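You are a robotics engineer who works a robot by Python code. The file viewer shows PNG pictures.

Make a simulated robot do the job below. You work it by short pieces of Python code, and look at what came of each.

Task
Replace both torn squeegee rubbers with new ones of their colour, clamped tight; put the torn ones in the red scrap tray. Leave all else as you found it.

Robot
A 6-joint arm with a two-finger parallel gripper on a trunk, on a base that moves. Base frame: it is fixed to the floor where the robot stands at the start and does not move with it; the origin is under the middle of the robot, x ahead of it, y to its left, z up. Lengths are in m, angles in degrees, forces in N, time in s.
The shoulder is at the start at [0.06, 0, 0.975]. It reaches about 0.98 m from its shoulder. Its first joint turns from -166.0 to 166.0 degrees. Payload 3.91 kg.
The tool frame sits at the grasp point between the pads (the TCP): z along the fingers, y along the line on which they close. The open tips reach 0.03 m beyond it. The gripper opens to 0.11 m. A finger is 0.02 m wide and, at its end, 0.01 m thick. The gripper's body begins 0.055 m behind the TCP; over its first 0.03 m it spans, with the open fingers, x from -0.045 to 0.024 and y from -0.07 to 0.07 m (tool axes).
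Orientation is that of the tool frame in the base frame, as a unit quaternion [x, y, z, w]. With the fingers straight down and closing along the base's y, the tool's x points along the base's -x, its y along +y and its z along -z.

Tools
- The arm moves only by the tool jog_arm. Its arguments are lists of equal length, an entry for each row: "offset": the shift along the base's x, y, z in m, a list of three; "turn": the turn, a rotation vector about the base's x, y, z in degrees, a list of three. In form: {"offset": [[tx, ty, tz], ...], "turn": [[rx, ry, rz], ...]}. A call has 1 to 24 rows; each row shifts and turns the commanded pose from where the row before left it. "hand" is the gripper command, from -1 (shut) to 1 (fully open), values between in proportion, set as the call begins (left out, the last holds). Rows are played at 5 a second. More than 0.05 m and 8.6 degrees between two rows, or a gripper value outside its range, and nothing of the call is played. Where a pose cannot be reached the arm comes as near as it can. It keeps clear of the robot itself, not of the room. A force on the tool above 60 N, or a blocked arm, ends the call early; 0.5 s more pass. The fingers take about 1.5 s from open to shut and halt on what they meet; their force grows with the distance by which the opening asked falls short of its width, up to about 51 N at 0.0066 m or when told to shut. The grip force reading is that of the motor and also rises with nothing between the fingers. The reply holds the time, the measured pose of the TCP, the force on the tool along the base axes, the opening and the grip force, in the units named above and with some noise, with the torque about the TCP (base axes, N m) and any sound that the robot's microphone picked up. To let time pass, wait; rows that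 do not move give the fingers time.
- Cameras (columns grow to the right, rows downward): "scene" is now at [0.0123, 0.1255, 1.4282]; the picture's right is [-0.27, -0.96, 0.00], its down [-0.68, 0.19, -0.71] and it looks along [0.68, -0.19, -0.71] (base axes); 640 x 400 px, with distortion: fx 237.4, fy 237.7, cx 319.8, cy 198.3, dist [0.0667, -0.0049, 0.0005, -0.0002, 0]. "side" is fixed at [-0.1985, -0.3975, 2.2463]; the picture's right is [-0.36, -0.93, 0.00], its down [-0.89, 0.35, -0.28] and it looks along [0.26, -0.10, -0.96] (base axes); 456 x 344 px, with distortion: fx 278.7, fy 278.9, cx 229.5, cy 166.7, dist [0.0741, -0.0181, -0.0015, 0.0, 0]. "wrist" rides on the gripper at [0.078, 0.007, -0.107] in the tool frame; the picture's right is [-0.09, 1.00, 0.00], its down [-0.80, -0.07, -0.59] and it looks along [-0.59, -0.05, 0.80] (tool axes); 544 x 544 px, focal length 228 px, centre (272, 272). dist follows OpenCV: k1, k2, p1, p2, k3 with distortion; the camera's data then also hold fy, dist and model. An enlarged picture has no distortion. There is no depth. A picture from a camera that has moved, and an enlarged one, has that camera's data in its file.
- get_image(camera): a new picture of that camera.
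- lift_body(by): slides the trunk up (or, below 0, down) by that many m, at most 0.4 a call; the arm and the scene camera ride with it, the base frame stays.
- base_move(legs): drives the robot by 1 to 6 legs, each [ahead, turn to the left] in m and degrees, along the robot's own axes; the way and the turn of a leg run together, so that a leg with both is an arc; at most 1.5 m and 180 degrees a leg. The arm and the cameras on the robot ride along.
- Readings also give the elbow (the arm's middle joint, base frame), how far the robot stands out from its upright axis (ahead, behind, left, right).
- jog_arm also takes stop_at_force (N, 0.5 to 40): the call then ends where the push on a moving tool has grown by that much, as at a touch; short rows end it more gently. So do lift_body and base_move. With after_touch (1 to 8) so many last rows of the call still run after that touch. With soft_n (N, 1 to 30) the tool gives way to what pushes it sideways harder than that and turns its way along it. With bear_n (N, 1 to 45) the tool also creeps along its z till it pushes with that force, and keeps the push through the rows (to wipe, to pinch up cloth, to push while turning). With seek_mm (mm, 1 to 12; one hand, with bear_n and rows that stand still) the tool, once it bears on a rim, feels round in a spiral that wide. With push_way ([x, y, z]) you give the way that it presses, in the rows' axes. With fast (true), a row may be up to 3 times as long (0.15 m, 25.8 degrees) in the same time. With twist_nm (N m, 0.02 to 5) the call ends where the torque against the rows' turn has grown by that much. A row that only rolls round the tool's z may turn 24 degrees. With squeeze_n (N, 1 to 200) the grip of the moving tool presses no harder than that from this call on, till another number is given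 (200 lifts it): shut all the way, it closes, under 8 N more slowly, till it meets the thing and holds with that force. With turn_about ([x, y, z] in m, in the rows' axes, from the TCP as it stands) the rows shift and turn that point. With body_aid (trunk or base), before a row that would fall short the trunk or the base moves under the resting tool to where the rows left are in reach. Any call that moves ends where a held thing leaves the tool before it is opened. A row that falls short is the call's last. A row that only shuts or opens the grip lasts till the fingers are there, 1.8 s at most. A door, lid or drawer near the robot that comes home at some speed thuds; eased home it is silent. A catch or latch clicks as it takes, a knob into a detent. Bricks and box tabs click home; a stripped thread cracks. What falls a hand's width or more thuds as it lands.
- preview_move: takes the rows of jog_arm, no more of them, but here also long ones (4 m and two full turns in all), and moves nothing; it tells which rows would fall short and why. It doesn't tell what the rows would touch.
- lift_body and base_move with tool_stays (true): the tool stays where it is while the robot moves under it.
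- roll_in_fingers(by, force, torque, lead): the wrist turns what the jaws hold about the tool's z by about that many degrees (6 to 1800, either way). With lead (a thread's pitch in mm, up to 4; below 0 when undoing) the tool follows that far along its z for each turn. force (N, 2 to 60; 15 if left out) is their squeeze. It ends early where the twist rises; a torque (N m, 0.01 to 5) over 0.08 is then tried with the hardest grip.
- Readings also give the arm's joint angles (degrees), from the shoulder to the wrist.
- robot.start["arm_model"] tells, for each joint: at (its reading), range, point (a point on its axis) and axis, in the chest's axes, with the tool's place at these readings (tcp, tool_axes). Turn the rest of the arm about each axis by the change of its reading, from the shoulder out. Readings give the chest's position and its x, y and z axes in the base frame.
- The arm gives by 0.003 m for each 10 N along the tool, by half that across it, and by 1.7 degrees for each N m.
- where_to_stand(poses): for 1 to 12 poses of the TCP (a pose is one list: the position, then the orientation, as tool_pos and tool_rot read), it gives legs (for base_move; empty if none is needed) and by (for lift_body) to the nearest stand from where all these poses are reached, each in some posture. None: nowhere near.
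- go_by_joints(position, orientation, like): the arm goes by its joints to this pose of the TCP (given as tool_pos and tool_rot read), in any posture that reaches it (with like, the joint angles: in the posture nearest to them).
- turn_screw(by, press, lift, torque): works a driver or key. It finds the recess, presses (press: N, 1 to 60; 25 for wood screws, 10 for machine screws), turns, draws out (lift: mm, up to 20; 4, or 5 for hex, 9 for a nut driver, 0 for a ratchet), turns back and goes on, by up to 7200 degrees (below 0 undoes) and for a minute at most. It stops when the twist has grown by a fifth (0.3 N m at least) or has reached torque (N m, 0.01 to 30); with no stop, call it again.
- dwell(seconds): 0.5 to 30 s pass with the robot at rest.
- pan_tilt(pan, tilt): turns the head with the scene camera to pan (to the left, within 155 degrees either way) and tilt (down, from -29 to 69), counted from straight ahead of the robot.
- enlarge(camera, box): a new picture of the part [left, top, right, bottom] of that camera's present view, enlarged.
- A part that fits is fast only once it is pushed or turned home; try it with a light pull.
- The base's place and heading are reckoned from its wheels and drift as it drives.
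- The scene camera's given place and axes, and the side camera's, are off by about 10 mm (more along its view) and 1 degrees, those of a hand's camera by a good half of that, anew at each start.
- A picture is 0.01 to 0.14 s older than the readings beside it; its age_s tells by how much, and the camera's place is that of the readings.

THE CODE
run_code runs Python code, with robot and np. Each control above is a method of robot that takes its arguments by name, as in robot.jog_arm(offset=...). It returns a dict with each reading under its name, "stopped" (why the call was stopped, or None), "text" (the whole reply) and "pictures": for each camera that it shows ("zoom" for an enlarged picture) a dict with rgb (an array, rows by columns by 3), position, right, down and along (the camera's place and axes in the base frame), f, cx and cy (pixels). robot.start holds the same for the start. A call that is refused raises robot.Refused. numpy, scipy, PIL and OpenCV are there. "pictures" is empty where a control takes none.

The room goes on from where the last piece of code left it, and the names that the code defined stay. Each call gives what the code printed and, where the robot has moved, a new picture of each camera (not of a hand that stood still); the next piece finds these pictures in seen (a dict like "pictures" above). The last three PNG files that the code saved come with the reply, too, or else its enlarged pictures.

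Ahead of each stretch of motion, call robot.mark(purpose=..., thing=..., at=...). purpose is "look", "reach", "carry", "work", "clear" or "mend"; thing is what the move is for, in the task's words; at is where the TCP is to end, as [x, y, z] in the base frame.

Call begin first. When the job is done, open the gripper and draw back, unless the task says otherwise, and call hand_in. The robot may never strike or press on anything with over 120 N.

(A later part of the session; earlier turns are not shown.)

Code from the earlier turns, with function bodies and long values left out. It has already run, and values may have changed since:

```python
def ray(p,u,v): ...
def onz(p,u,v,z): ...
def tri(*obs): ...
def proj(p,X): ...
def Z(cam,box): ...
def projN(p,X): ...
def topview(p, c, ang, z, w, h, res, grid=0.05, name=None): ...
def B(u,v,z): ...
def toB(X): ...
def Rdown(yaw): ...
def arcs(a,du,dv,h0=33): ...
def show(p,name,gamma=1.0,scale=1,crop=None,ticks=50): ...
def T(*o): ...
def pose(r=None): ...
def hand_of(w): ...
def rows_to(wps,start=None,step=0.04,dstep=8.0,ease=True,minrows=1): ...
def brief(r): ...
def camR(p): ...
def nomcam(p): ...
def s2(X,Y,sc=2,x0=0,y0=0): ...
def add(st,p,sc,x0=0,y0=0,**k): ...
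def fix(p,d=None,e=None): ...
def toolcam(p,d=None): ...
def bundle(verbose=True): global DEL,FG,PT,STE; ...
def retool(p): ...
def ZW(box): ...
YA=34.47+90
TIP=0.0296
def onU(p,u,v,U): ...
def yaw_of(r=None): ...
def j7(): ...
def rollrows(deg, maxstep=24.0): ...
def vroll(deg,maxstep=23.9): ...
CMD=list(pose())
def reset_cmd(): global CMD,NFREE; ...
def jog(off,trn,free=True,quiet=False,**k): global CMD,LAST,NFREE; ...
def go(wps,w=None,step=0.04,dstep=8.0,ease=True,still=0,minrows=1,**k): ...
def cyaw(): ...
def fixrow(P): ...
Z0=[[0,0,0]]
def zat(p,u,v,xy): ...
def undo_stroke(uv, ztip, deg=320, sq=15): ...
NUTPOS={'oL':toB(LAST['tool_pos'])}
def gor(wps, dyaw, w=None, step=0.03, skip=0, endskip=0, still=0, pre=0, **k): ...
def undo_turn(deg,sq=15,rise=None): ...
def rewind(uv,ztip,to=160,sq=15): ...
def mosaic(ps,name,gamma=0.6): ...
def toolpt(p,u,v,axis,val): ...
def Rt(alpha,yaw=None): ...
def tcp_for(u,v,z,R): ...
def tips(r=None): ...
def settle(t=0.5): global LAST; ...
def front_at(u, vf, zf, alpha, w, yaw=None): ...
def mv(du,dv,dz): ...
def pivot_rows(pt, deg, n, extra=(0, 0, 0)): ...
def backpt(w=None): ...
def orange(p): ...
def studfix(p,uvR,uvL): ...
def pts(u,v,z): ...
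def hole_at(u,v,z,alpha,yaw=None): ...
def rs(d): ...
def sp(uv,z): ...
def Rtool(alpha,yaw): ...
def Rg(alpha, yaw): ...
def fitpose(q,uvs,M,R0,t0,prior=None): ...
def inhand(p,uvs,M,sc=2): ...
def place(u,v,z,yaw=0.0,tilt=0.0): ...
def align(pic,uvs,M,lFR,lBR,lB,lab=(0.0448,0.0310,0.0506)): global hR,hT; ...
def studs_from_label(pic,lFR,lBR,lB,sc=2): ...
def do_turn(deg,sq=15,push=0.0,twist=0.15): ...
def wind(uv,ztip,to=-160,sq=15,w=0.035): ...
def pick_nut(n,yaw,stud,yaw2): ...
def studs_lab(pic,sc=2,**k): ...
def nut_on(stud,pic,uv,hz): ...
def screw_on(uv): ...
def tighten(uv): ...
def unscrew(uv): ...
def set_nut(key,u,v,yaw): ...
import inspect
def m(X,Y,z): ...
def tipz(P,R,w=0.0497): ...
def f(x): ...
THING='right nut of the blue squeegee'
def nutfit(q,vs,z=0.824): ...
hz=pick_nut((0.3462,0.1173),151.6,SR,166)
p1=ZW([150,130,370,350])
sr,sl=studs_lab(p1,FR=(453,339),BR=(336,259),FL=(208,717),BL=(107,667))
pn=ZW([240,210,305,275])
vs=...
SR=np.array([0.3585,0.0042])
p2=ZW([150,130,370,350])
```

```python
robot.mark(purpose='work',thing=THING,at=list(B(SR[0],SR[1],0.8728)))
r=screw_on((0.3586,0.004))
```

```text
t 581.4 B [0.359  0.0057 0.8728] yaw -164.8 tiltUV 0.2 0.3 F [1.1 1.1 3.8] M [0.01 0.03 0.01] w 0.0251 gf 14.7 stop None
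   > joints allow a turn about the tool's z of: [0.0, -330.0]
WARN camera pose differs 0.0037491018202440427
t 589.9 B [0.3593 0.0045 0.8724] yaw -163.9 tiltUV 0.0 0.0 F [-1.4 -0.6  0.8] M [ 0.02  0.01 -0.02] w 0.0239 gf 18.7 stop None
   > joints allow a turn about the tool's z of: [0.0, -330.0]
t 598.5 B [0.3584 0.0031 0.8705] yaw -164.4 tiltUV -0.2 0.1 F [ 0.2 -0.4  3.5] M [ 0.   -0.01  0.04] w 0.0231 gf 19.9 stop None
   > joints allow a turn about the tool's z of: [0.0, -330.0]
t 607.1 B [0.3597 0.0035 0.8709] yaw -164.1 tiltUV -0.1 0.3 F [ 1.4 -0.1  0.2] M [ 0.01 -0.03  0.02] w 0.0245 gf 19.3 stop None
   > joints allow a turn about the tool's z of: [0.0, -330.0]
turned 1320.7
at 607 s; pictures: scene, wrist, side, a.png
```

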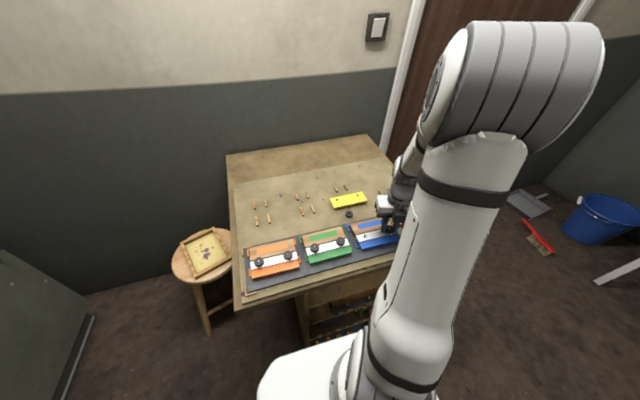

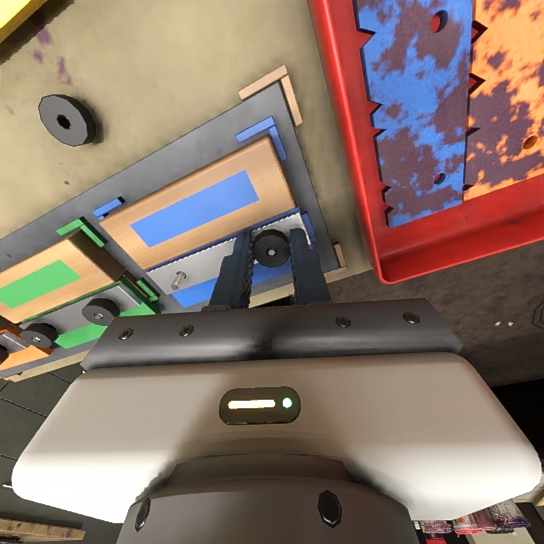

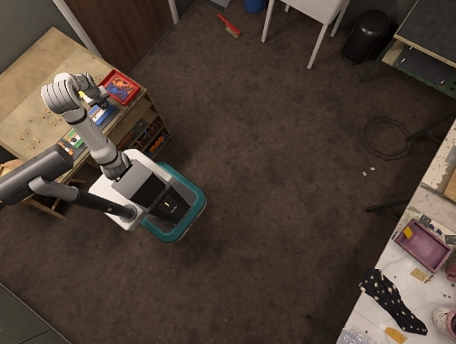

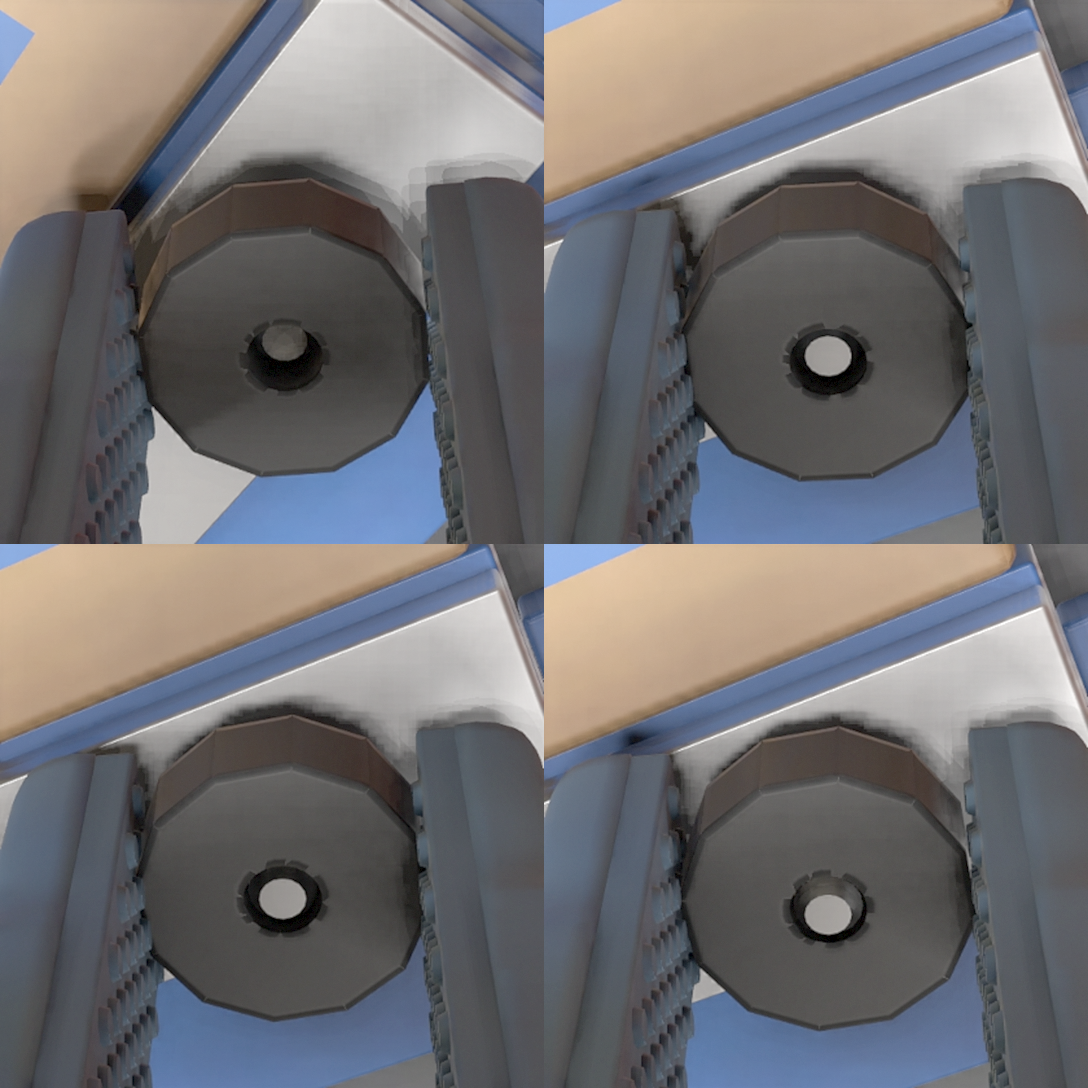

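```python
def tighten2(uv,back):
    pw=wind(uv,0.8428,to=j7()-back,sq=45);j0=j7()
    o2,t2=vroll(-80,16);o3,t3=vroll(-(back-88),8)
    r=jog(o2+o3,t2+t3,free=False,twist_nm=0.2);print('turned',j7()-j0)
    if not r['stopped']: return r,pw
    for i in range(7):
        r=jog([[0,0,0]],[[0,0,-5]],free=False,quiet=True);print(r['moment'][2],end=' ')
        if r['moment'][2]>0.32: break
    brief(r);print('turned',j7()-j0);return r,pw
r,pw=tighten2((0.3588,0.004),255)
mosaic([pw,ZW([235,205,305,275])],'a.png')
```

```text
t 615.5 B [0.3585 0.003  0.8722] yaw -49.7 tiltUV 0.1 0.1 F [-0.6  0.2  0.6] M [-0.02  0.   -0.07] w 0.0234 gf 43.1 stop stopped in row 14: the torque grew by the amount asked; the commanded pose is now the measured one
   > joints allow a turn about the tool's z of: [120.0, -220.0]
   > stopped in row 14: the torque grew by the amount asked; the commanded pose is now the measured one
turned 141.0
0.22 0.26 0.34 t 617.1 B [0.3583 0.0026 0.8722] yaw -63.9 tiltUV 0.0 -0.1 F [-0.3 -3.9  0.8] M [0.01 0.03 0.34] w 0.0234 gf 42.8 stop None
   > joints allow a turn about the tool's z of: [100.0, -230.0]
turned 155.3
at 617 s; pictures: scene, wrist, side, a.png
```

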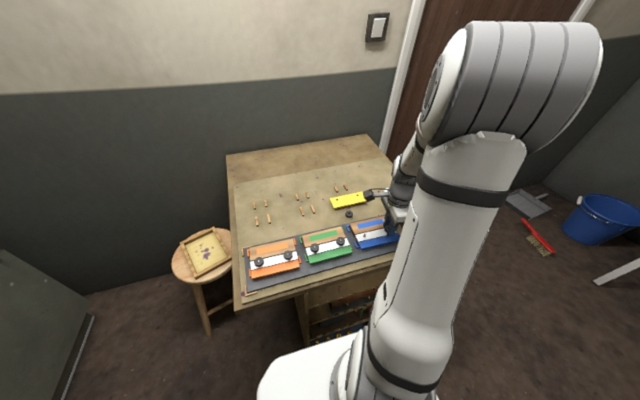

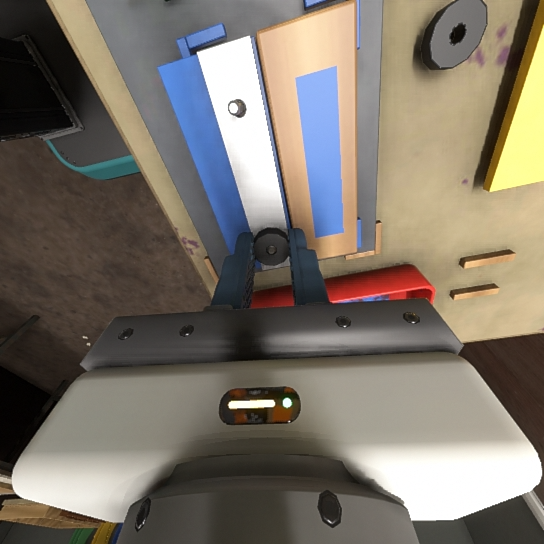

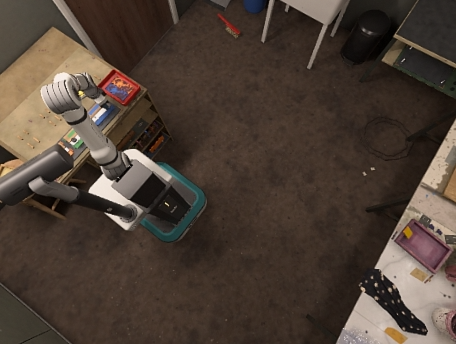

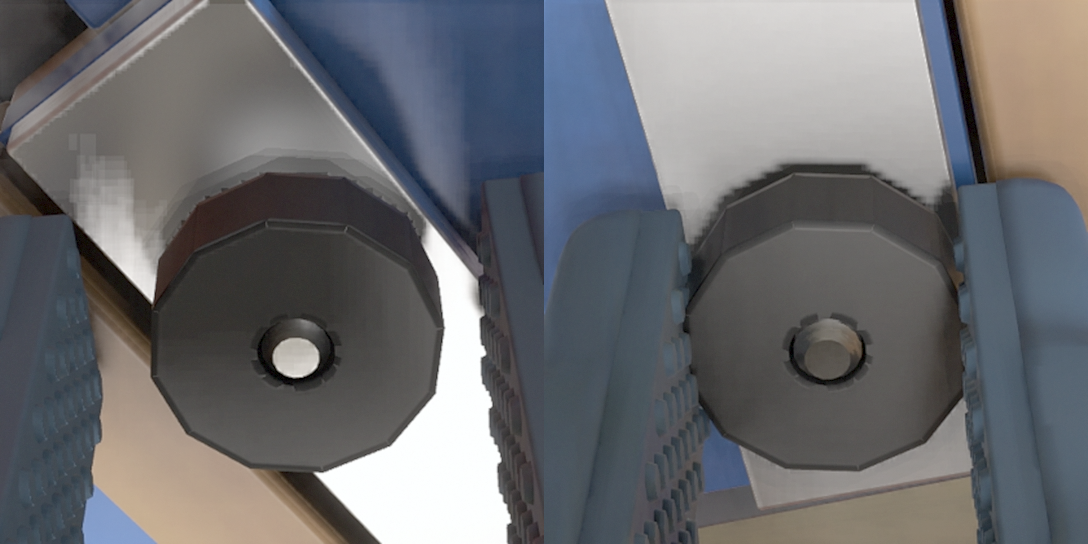

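```python
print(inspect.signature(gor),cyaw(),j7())
robot.mark(purpose='clear',thing=THING,at=list(B(0.3585,0.003,0.865+TIP)))
jog(Z0*3+[mv(0,0,0.006)],Z0*4,hand=hand_of(0.038),squeeze_n=200,quiet=True)
THING='left nut of the blue squeegee'
n=NUTPOS['bL']
robot.mark(purpose='reach',thing=THING,at=list(B(n[0],n[1],0.8145+TIP)))
dy=(175-cyaw())%360;print(dy)
gor([B(0.356,0.007,0.866+TIP),B(0.32,0.06,0.868+TIP),B(n[0]+0.003,n[1]-0.004,0.855+TIP),B(n[0],n[1],0.836+TIP)],dy,skip=1,endskip=1,still=3,fast=True);tips();print(j7())
p1=ZW([200,160,340,300]);show(p1,'a.png',0.6,2)
```

```text
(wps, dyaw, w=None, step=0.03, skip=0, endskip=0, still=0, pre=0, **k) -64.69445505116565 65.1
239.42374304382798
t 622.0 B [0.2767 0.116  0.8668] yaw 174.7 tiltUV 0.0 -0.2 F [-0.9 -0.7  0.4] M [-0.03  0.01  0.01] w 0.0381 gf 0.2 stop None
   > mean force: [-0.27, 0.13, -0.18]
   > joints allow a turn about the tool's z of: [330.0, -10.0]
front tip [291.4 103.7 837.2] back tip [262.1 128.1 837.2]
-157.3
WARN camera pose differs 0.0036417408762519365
at 622 s; pictures: scene, wrist, side, a.png
```

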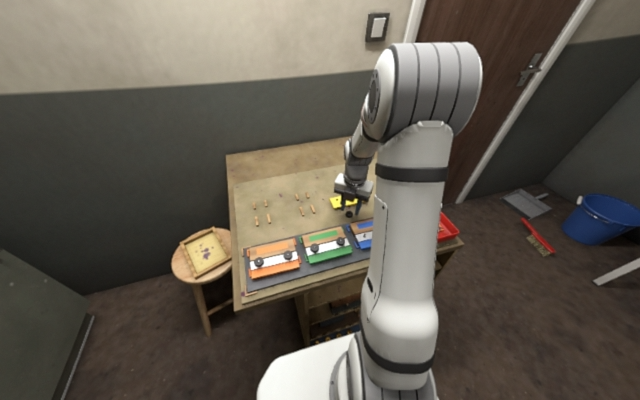

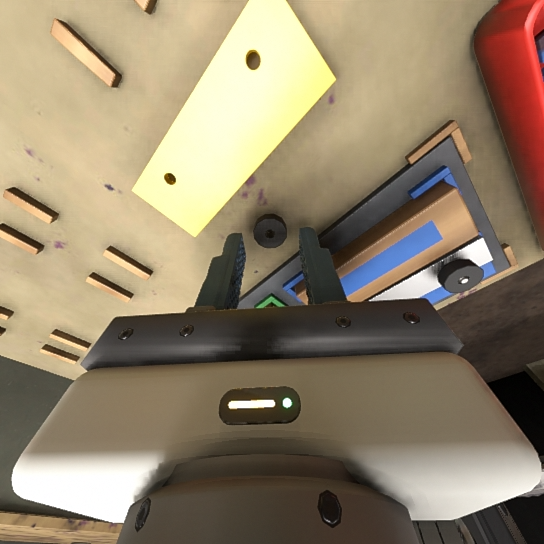

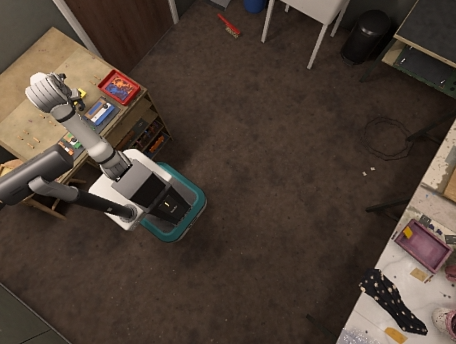

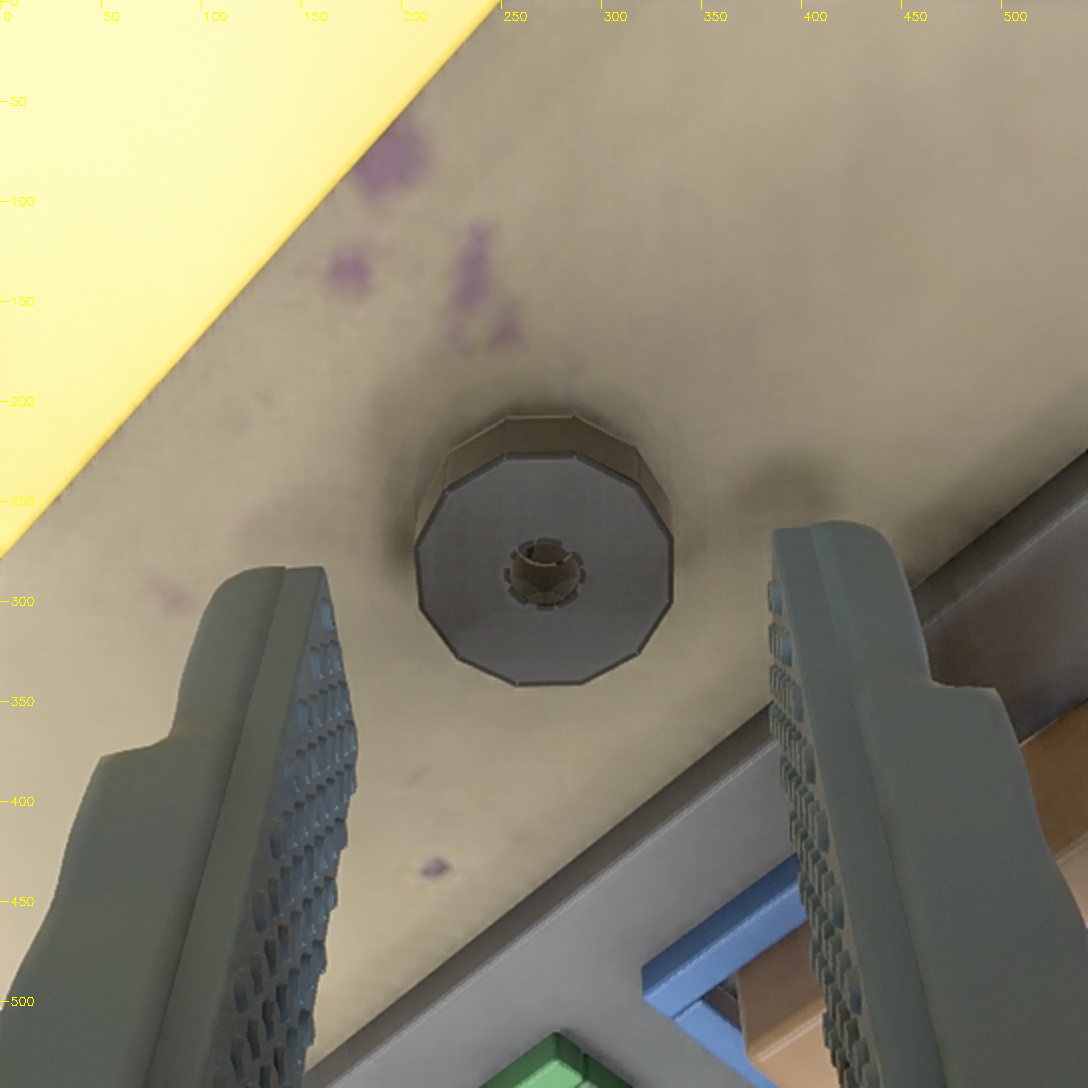

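```python
q=fix(p1)
vs=[(415,548),(443,492),(505,454),(576,452),(640,484),(673,540),(672,601),(640,655),(583,685),(517,686),(456,659),(420,608)]
c,ph=nutfit(q,vs)
cm=(toB(CMD[0])-toB(pose()[0]));print('cmd-meas',cm*1000)
yaws=YA+ph+15+30*np.arange(0,4);yw=yaws[np.argmin(np.abs(yaws-175))];print(yw)
nn=(c+cm[:2]*0.5);print(nn*1000)
SL=np.array([0.2788,0.0042])
assert np.linalg.norm(nn-n[:2])<0.003
hz=pick_nut(nn,yw,SL,176);print('hz',hz)
p1=ZW([150,130,370,350]);show(p1,'a.png',0.6,2)
pn=ZW([240,210,305,275]);show(pn,'b.png',0.5,2)
```

```text
centre [276.0321 116.7942] r 12.904865880567732 flats yaw [np.float64(111.26492665159503), np.float64(141.26492665159503), np.float64(171.26492665159503), np.float64(201.26492665159503)]
cmd-meas [-0.4982  0.5663 -0.6   ]
171.26492665159503
[275.783  117.0773]
t 624.9 B [0.276  0.1165 0.8439] yaw 171.2 tiltUV 0.1 0.1 F [ 0.   0.4 -0.7] M [0.   0.   0.01] w 0.0251 gf 14.8 stop None
   > mean force: [0.06, -0.14, -0.03]
   > joints allow a turn about the tool's z of: [320.0, -20.0]
t 627.2 B [0.2797 0.0039 0.8957] yaw 176.0 tiltUV 0.0 0.4 F [-0.4  0.  -0.2] M [-0.   -0.04 -0.02] w 0.0251 gf 14.9 stop None
   > mean force: [0.28, 0.25, -0.3]
   > joints allow a turn about the tool's z of: [330.0, 0.0]
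-164.4
hz 0.01990000000000003
WARN camera pose differs 0.0033076273975508855
WARN camera pose differs 0.0033076273975508855
at 627 s; pictures: scene, wrist, side, a.png, b.png
```

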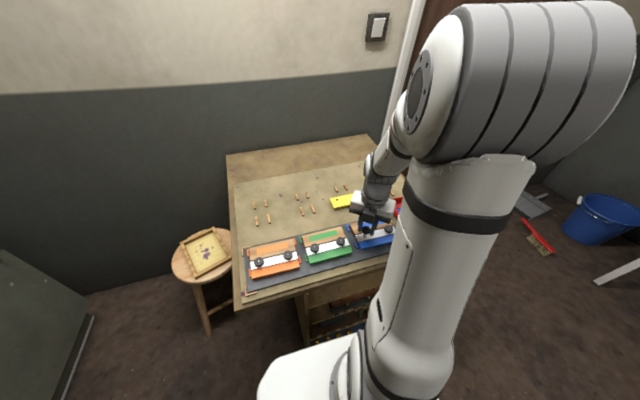

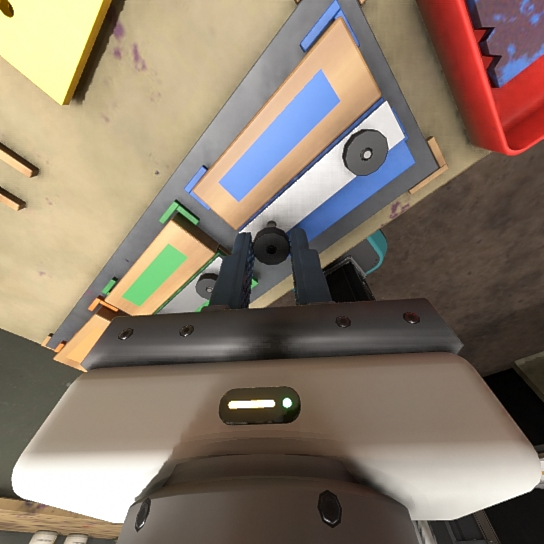

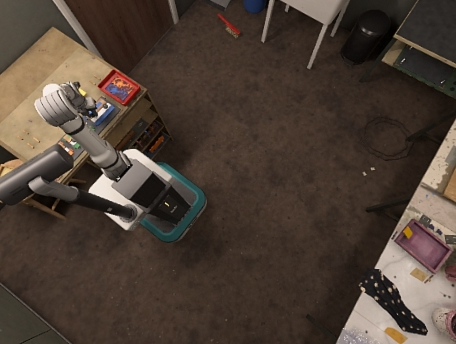

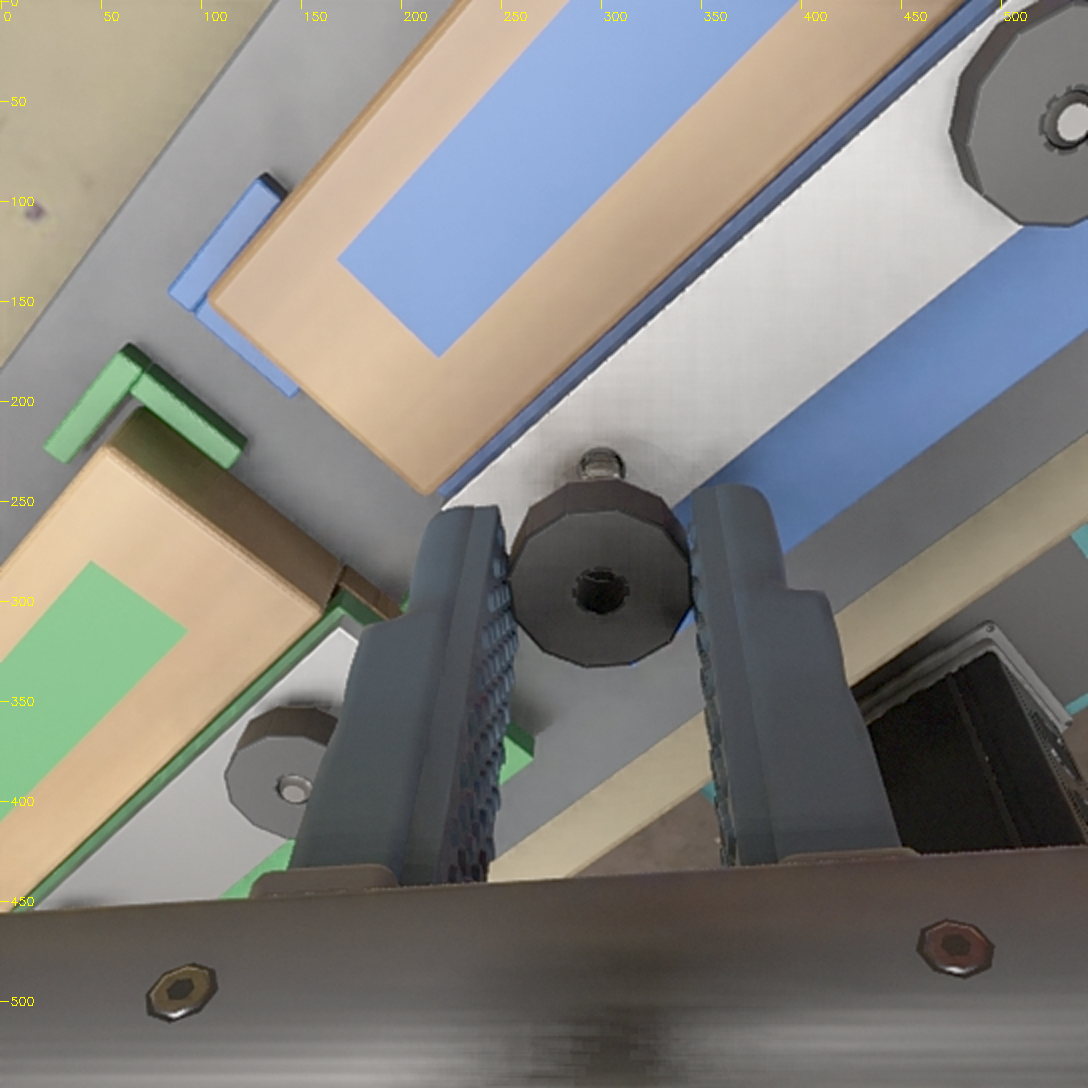

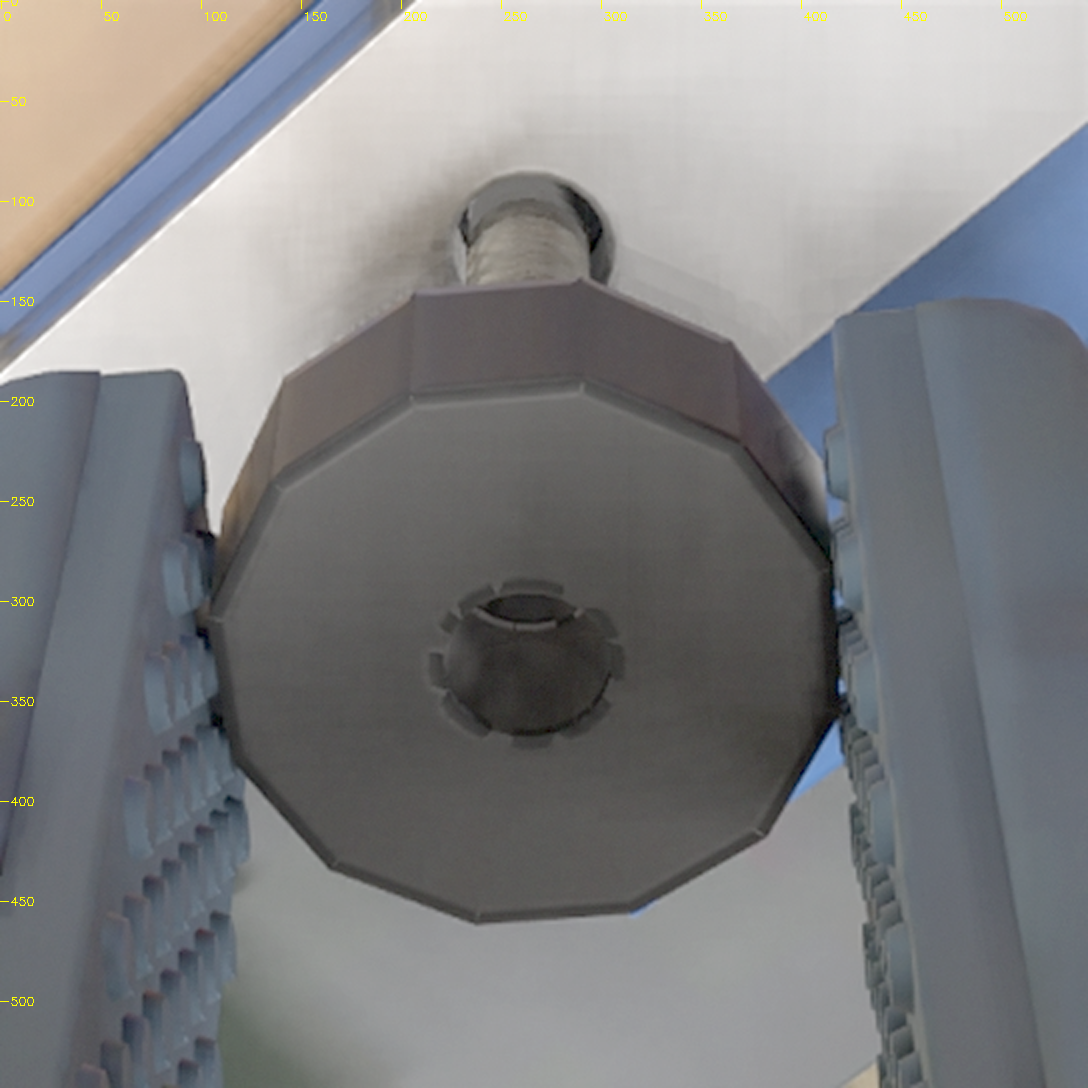

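```python
pl=ZW([190,50,400,260]);show(pl,'a.png',0.6,2)
q=fix(p1);print('bar hole',m(602,467,0.838),'stud R',m(1071,123,0.8533))
print('label',m(439,357,0.8386),m(338,259,0.8386))
print('cmd-meas',(toB(CMD[0])-toB(pose()[0]))*1000)
print(toolpt(p1,*s2(601,592),2,0.0199)*1000, 'tool x in B',toB(pose()[0]+pose()[1].apply([1,0,0]))-toB(pose()[0]))
```

```text
WARN camera pose differs 0.0033076273975508855
bar hole [280.3   5.  838. ] stud R [359.    3.2 853.3]
label [275.   35.4 838.6] [275.3  55.1 838.6]
cmd-meas [-0.582   0.1861 -1.105 ]
[ 0.2333 -0.023  19.9   ] tool x in B [0.6223 0.7828 0.0059]
at 627 s; pictures: a.png
```

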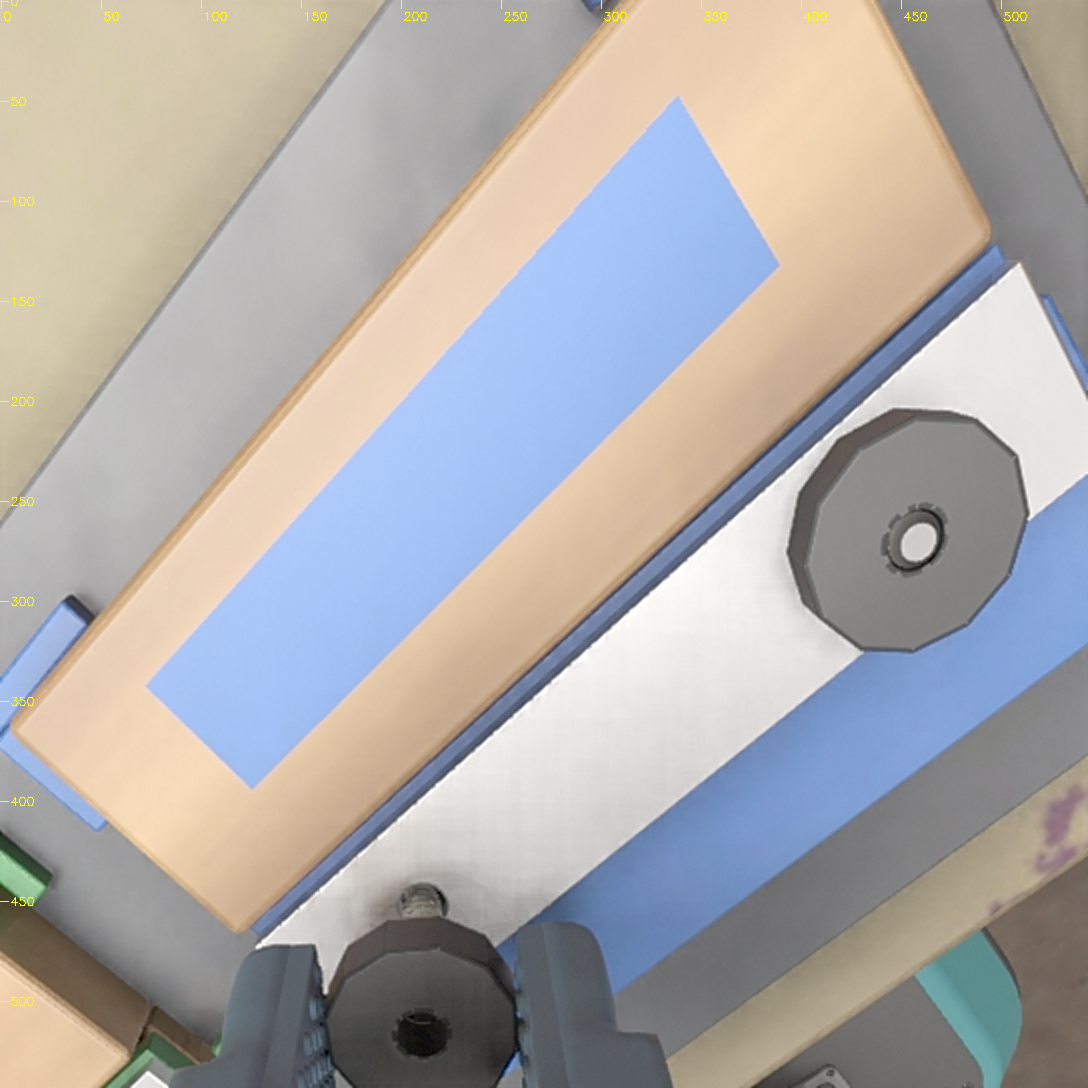

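```python
sr,sl=studs_lab(pl,FR=(779,264),BR=(678,96),FL=(252,789),BL=(146,685));print(sr*1000,sl*1000)
SL=np.array(sl)
assert np.linalg.norm(SL-[0.2795,0.0043])<0.0015
r=nut_on(SL,p1,s2(601,592),0.0199)
p2=ZW([150,130,370,350]);show(p2,'a.png',0.6,1.5)
```

```text
label fit [319.324    3.8799] -0.8537801405771884 res 0.27
[359.1196   3.2868] [279.5284   4.4729]
nut in tool [ 0.2333 -0.023  19.9   ] bottom [279.8344   4.3549 861.8023] d [-0.306  0.118] cmd-meas [-0.582   0.1861]
t 630.0 B [0.278  0.003  0.8766] yaw 176.0 tiltUV 0.1 0.3 F [-0.3 -0.1  0.3] M [ 0.01 -0.03  0.04] w 0.0251 gf 15.4 stop stopped in row 11: the force on the tool changed by as much as was asked; the commanded pose now lies on the row's line, as far along as the tool got
   > joints allow a turn about the tool's z of: [330.0, 0.0]
   > stopped in row 11: the force on the tool changed by as much as was asked; the commanded pose now lies on the row's line, as far along as the tool got
at 630 s; pictures: scene, wrist, side, a.png
```

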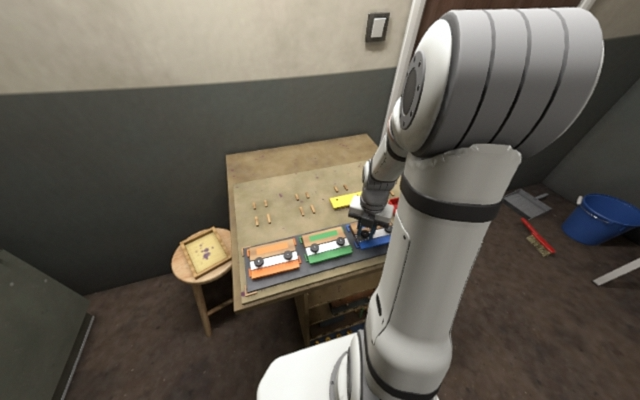

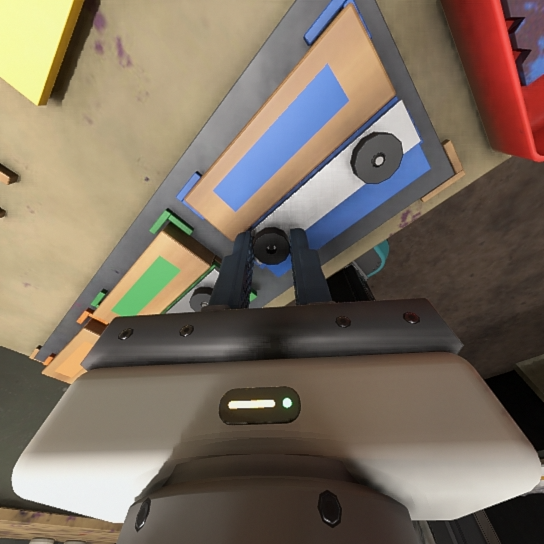

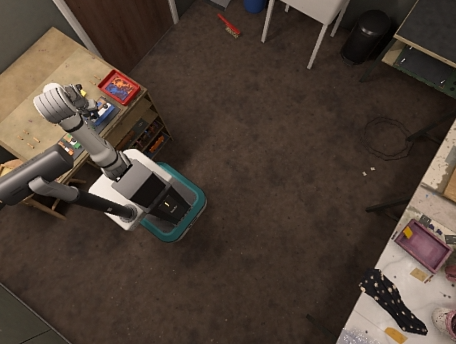

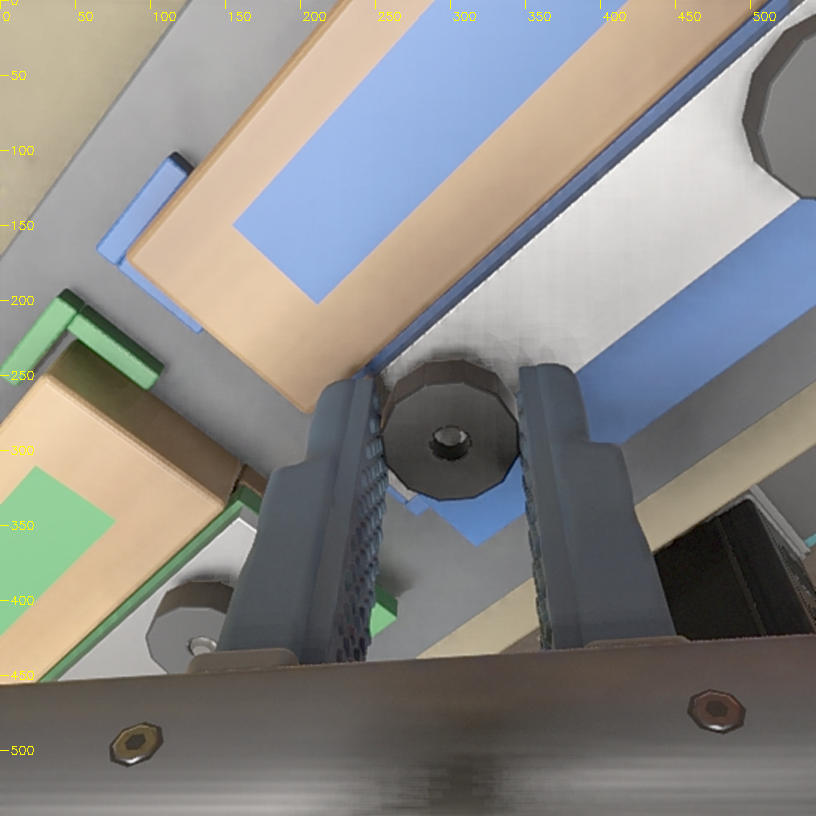

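```python
CMD[0]=B(0.2788,0.0039,CMD[0][2])
robot.mark(purpose='work',thing=THING,at=list(B(0.279,0.004,0.8728)))
r=screw_on((0.279,0.004))
```

```text
t 633.5 B [0.2786 0.0054 0.8743] yaw -153.4 tiltUV -0.1 -0.2 F [-0.6 -0.8  2.4] M [-0.01 -0.04  0.06] w 0.0251 gf 14.9 stop None
   > joints allow a turn about the tool's z of: [0.0, -330.0]
t 642.2 B [0.2788 0.0043 0.8711] yaw -154.0 tiltUV -0.0 -0.4 F [-0.3 -0.2  3.8] M [ 0.02  0.01 -0.01] w 0.0241 gf 19.4 stop None
   > joints allow a turn about the tool's z of: [0.0, -330.0]
t 650.9 B [0.2778 0.0051 0.8724] yaw -153.2 tiltUV -0.1 0.4 F [-3.4  2.2  0.6] M [ 0.02  0.05 -0.02] w 0.0232 gf 18.1 stop None
   > joints allow a turn about the tool's z of: [0.0, -330.0]
t 659.9 B [0.2786 0.0044 0.8713] yaw -153.4 tiltUV 0.0 0.1 F [ 1.4 -0.4  0.1] M [0.01 0.02 0.05] w 0.0249 gf 18.2 stop None
   > joints allow a turn about the tool's z of: [0.0, -330.0]
turned 1319.7
at 660 s; pictures: scene, wrist, side, a.png
```

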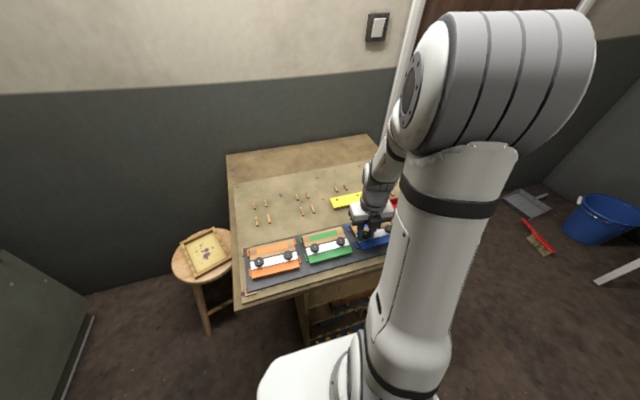

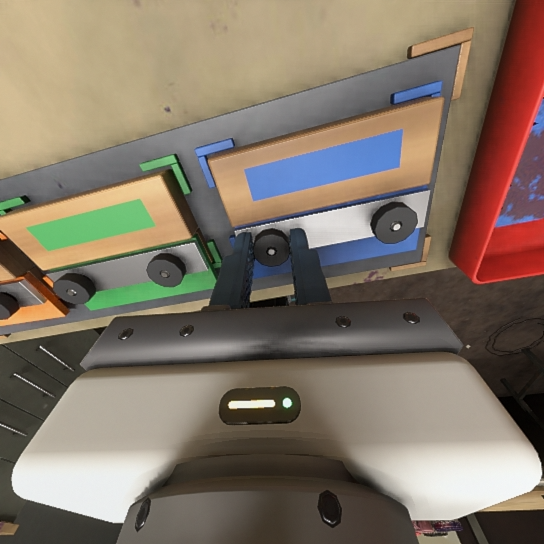

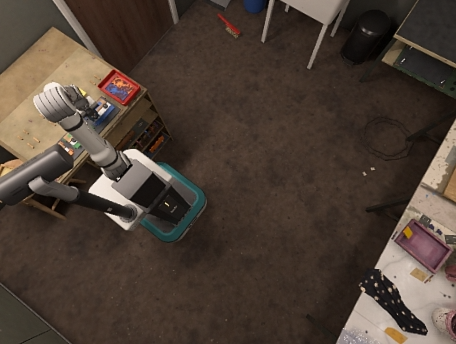

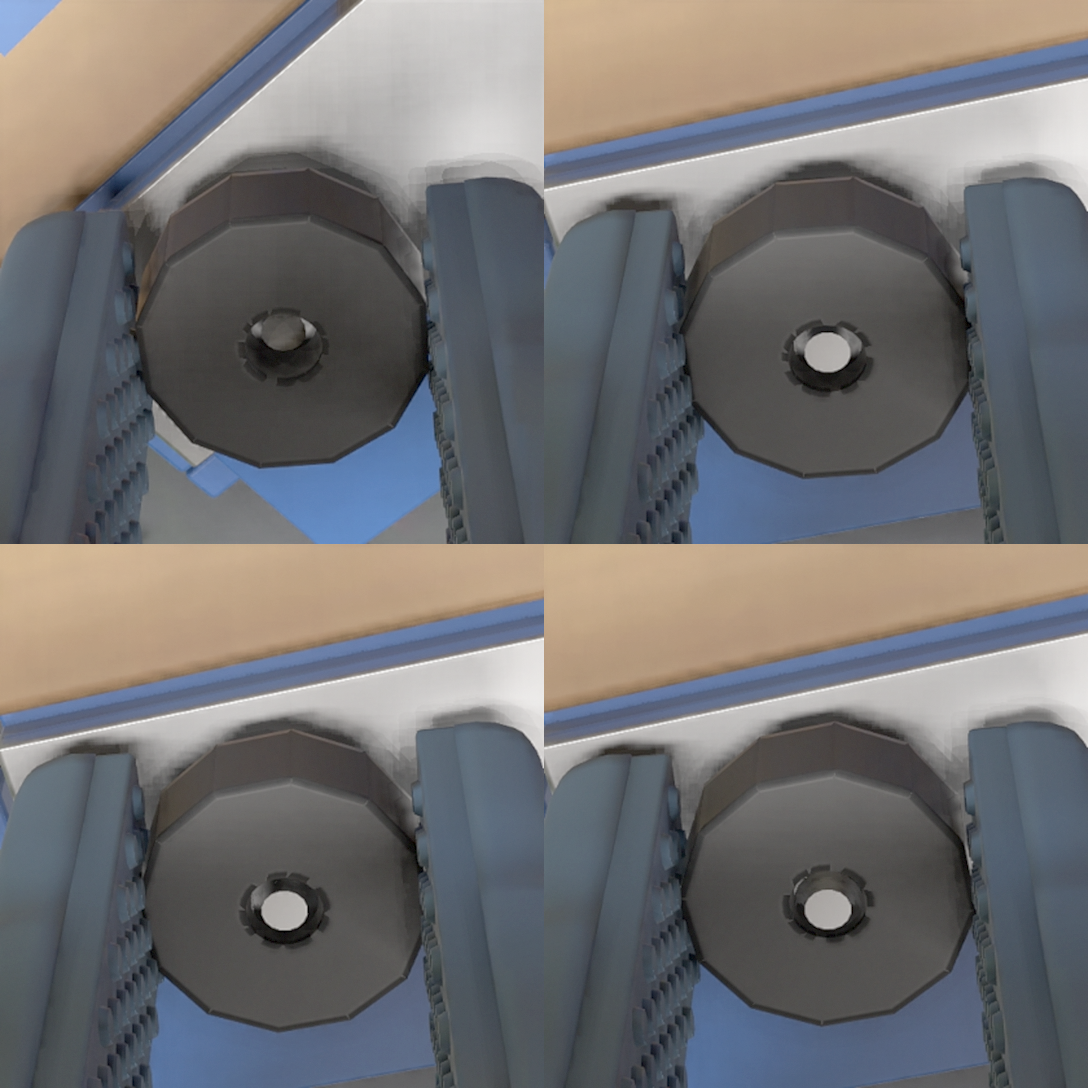

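```python
r,pw=tighten2((0.2788,0.0042),255)
mosaic([pw,ZW([235,205,305,275])],'a.png')
```

```text
t 668.2 B [0.278  0.0044 0.8711] yaw -41.3 tiltUV -0.2 0.0 F [-0.8 -0.8  0. ] M [ 0.   -0.05 -0.15] w 0.023 gf 45.1 stop stopped in row 14: the torque grew by the amount asked; the commanded pose is now the measured one
   > joints allow a turn about the tool's z of: [120.0, -220.0]
   > stopped in row 14: the torque grew by the amount asked; the commanded pose is now the measured one
turned 142.2
0.19 0.31 0.34 t 670.0 B [0.2786 0.0034 0.8697] yaw -55.2 tiltUV -0.4 0.2 F [-3.6 -0.1  0.2] M [-0.02  0.02  0.34] w 0.023 gf 45.1 stop None
   > joints allow a turn about the tool's z of: [100.0, -240.0]
turned 155.5
at 670 s; pictures: scene, wrist, side, a.png
```

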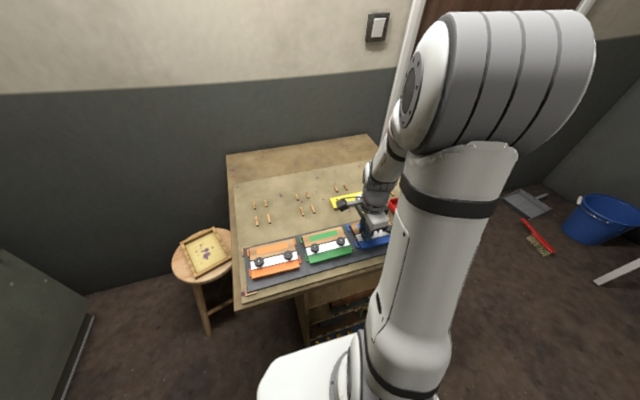

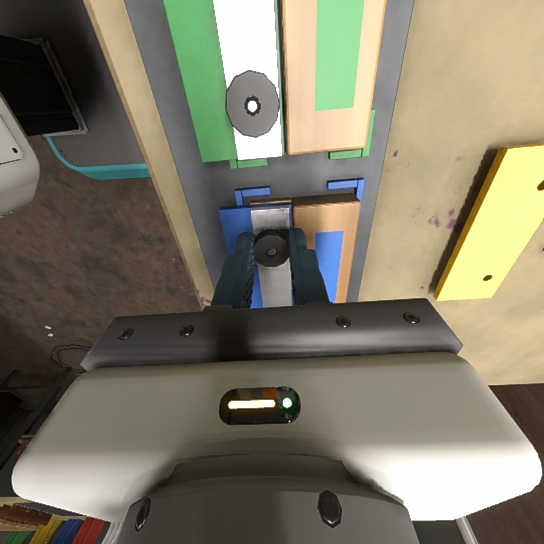

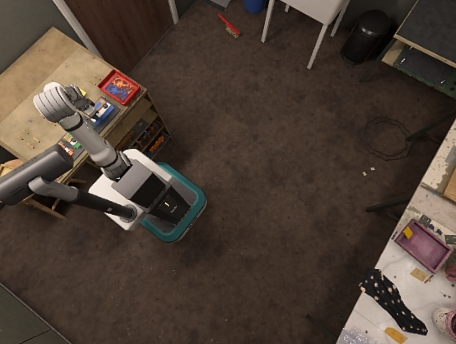

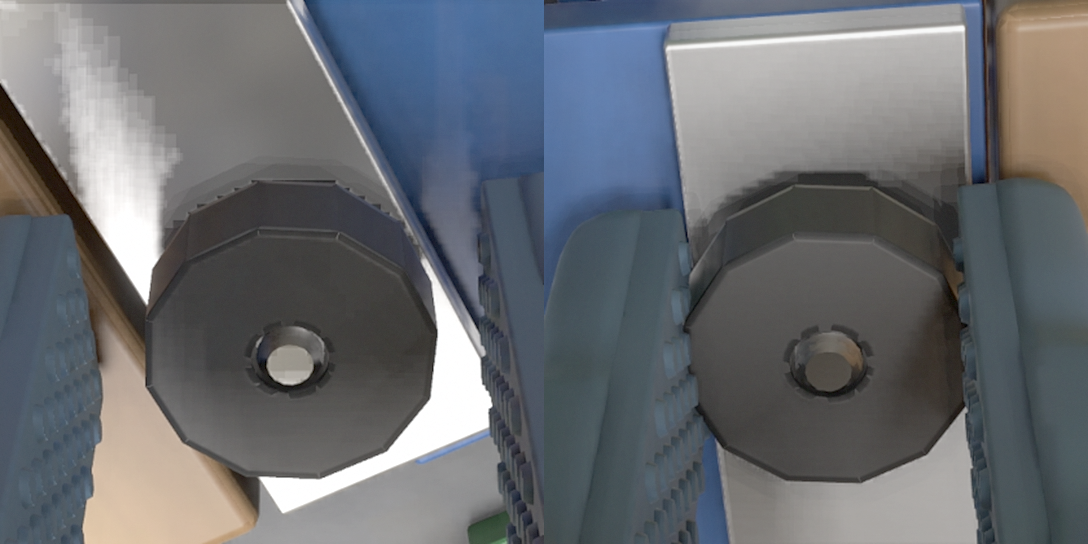

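```python
PE=B(0.31,0.0,1.04)
robot.mark(purpose='clear',thing=THING,at=list(PE))
jog(Z0*3+[mv(0,0,0.006),mv(0,0,0.014)],Z0*5,hand=hand_of(0.042),squeeze_n=200,quiet=True)
go([(B(0.285,0.003,0.95),None),(PE,None)],w=0.11,step=0.035,still=2)
pf=ZW([110,0,430,320]);show(pf,'a.png',0.8,2)
ps=Z('scene',[225,160,425,310]);show(ps,'b.png',0.9,1.8)
pd=Z('side',[0,50,170,180]);show(pd,'c.png',0.9,2)
```

```text
t 673.8 B [0.3092 0.0005 1.0389] yaw -56.0 tiltUV -0.3 0.4 F [-0.4  0.7 -0.2] M [-0.01  0.02  0.  ] w 0.11 gf 0.1 stop None
   > mean force: [-0.28, -0.42, 0.08]
   > joints allow a turn about the tool's z of: [110.0, -230.0]
at 674 s; pictures: scene, wrist, side, a.png, b.png, c.png
```

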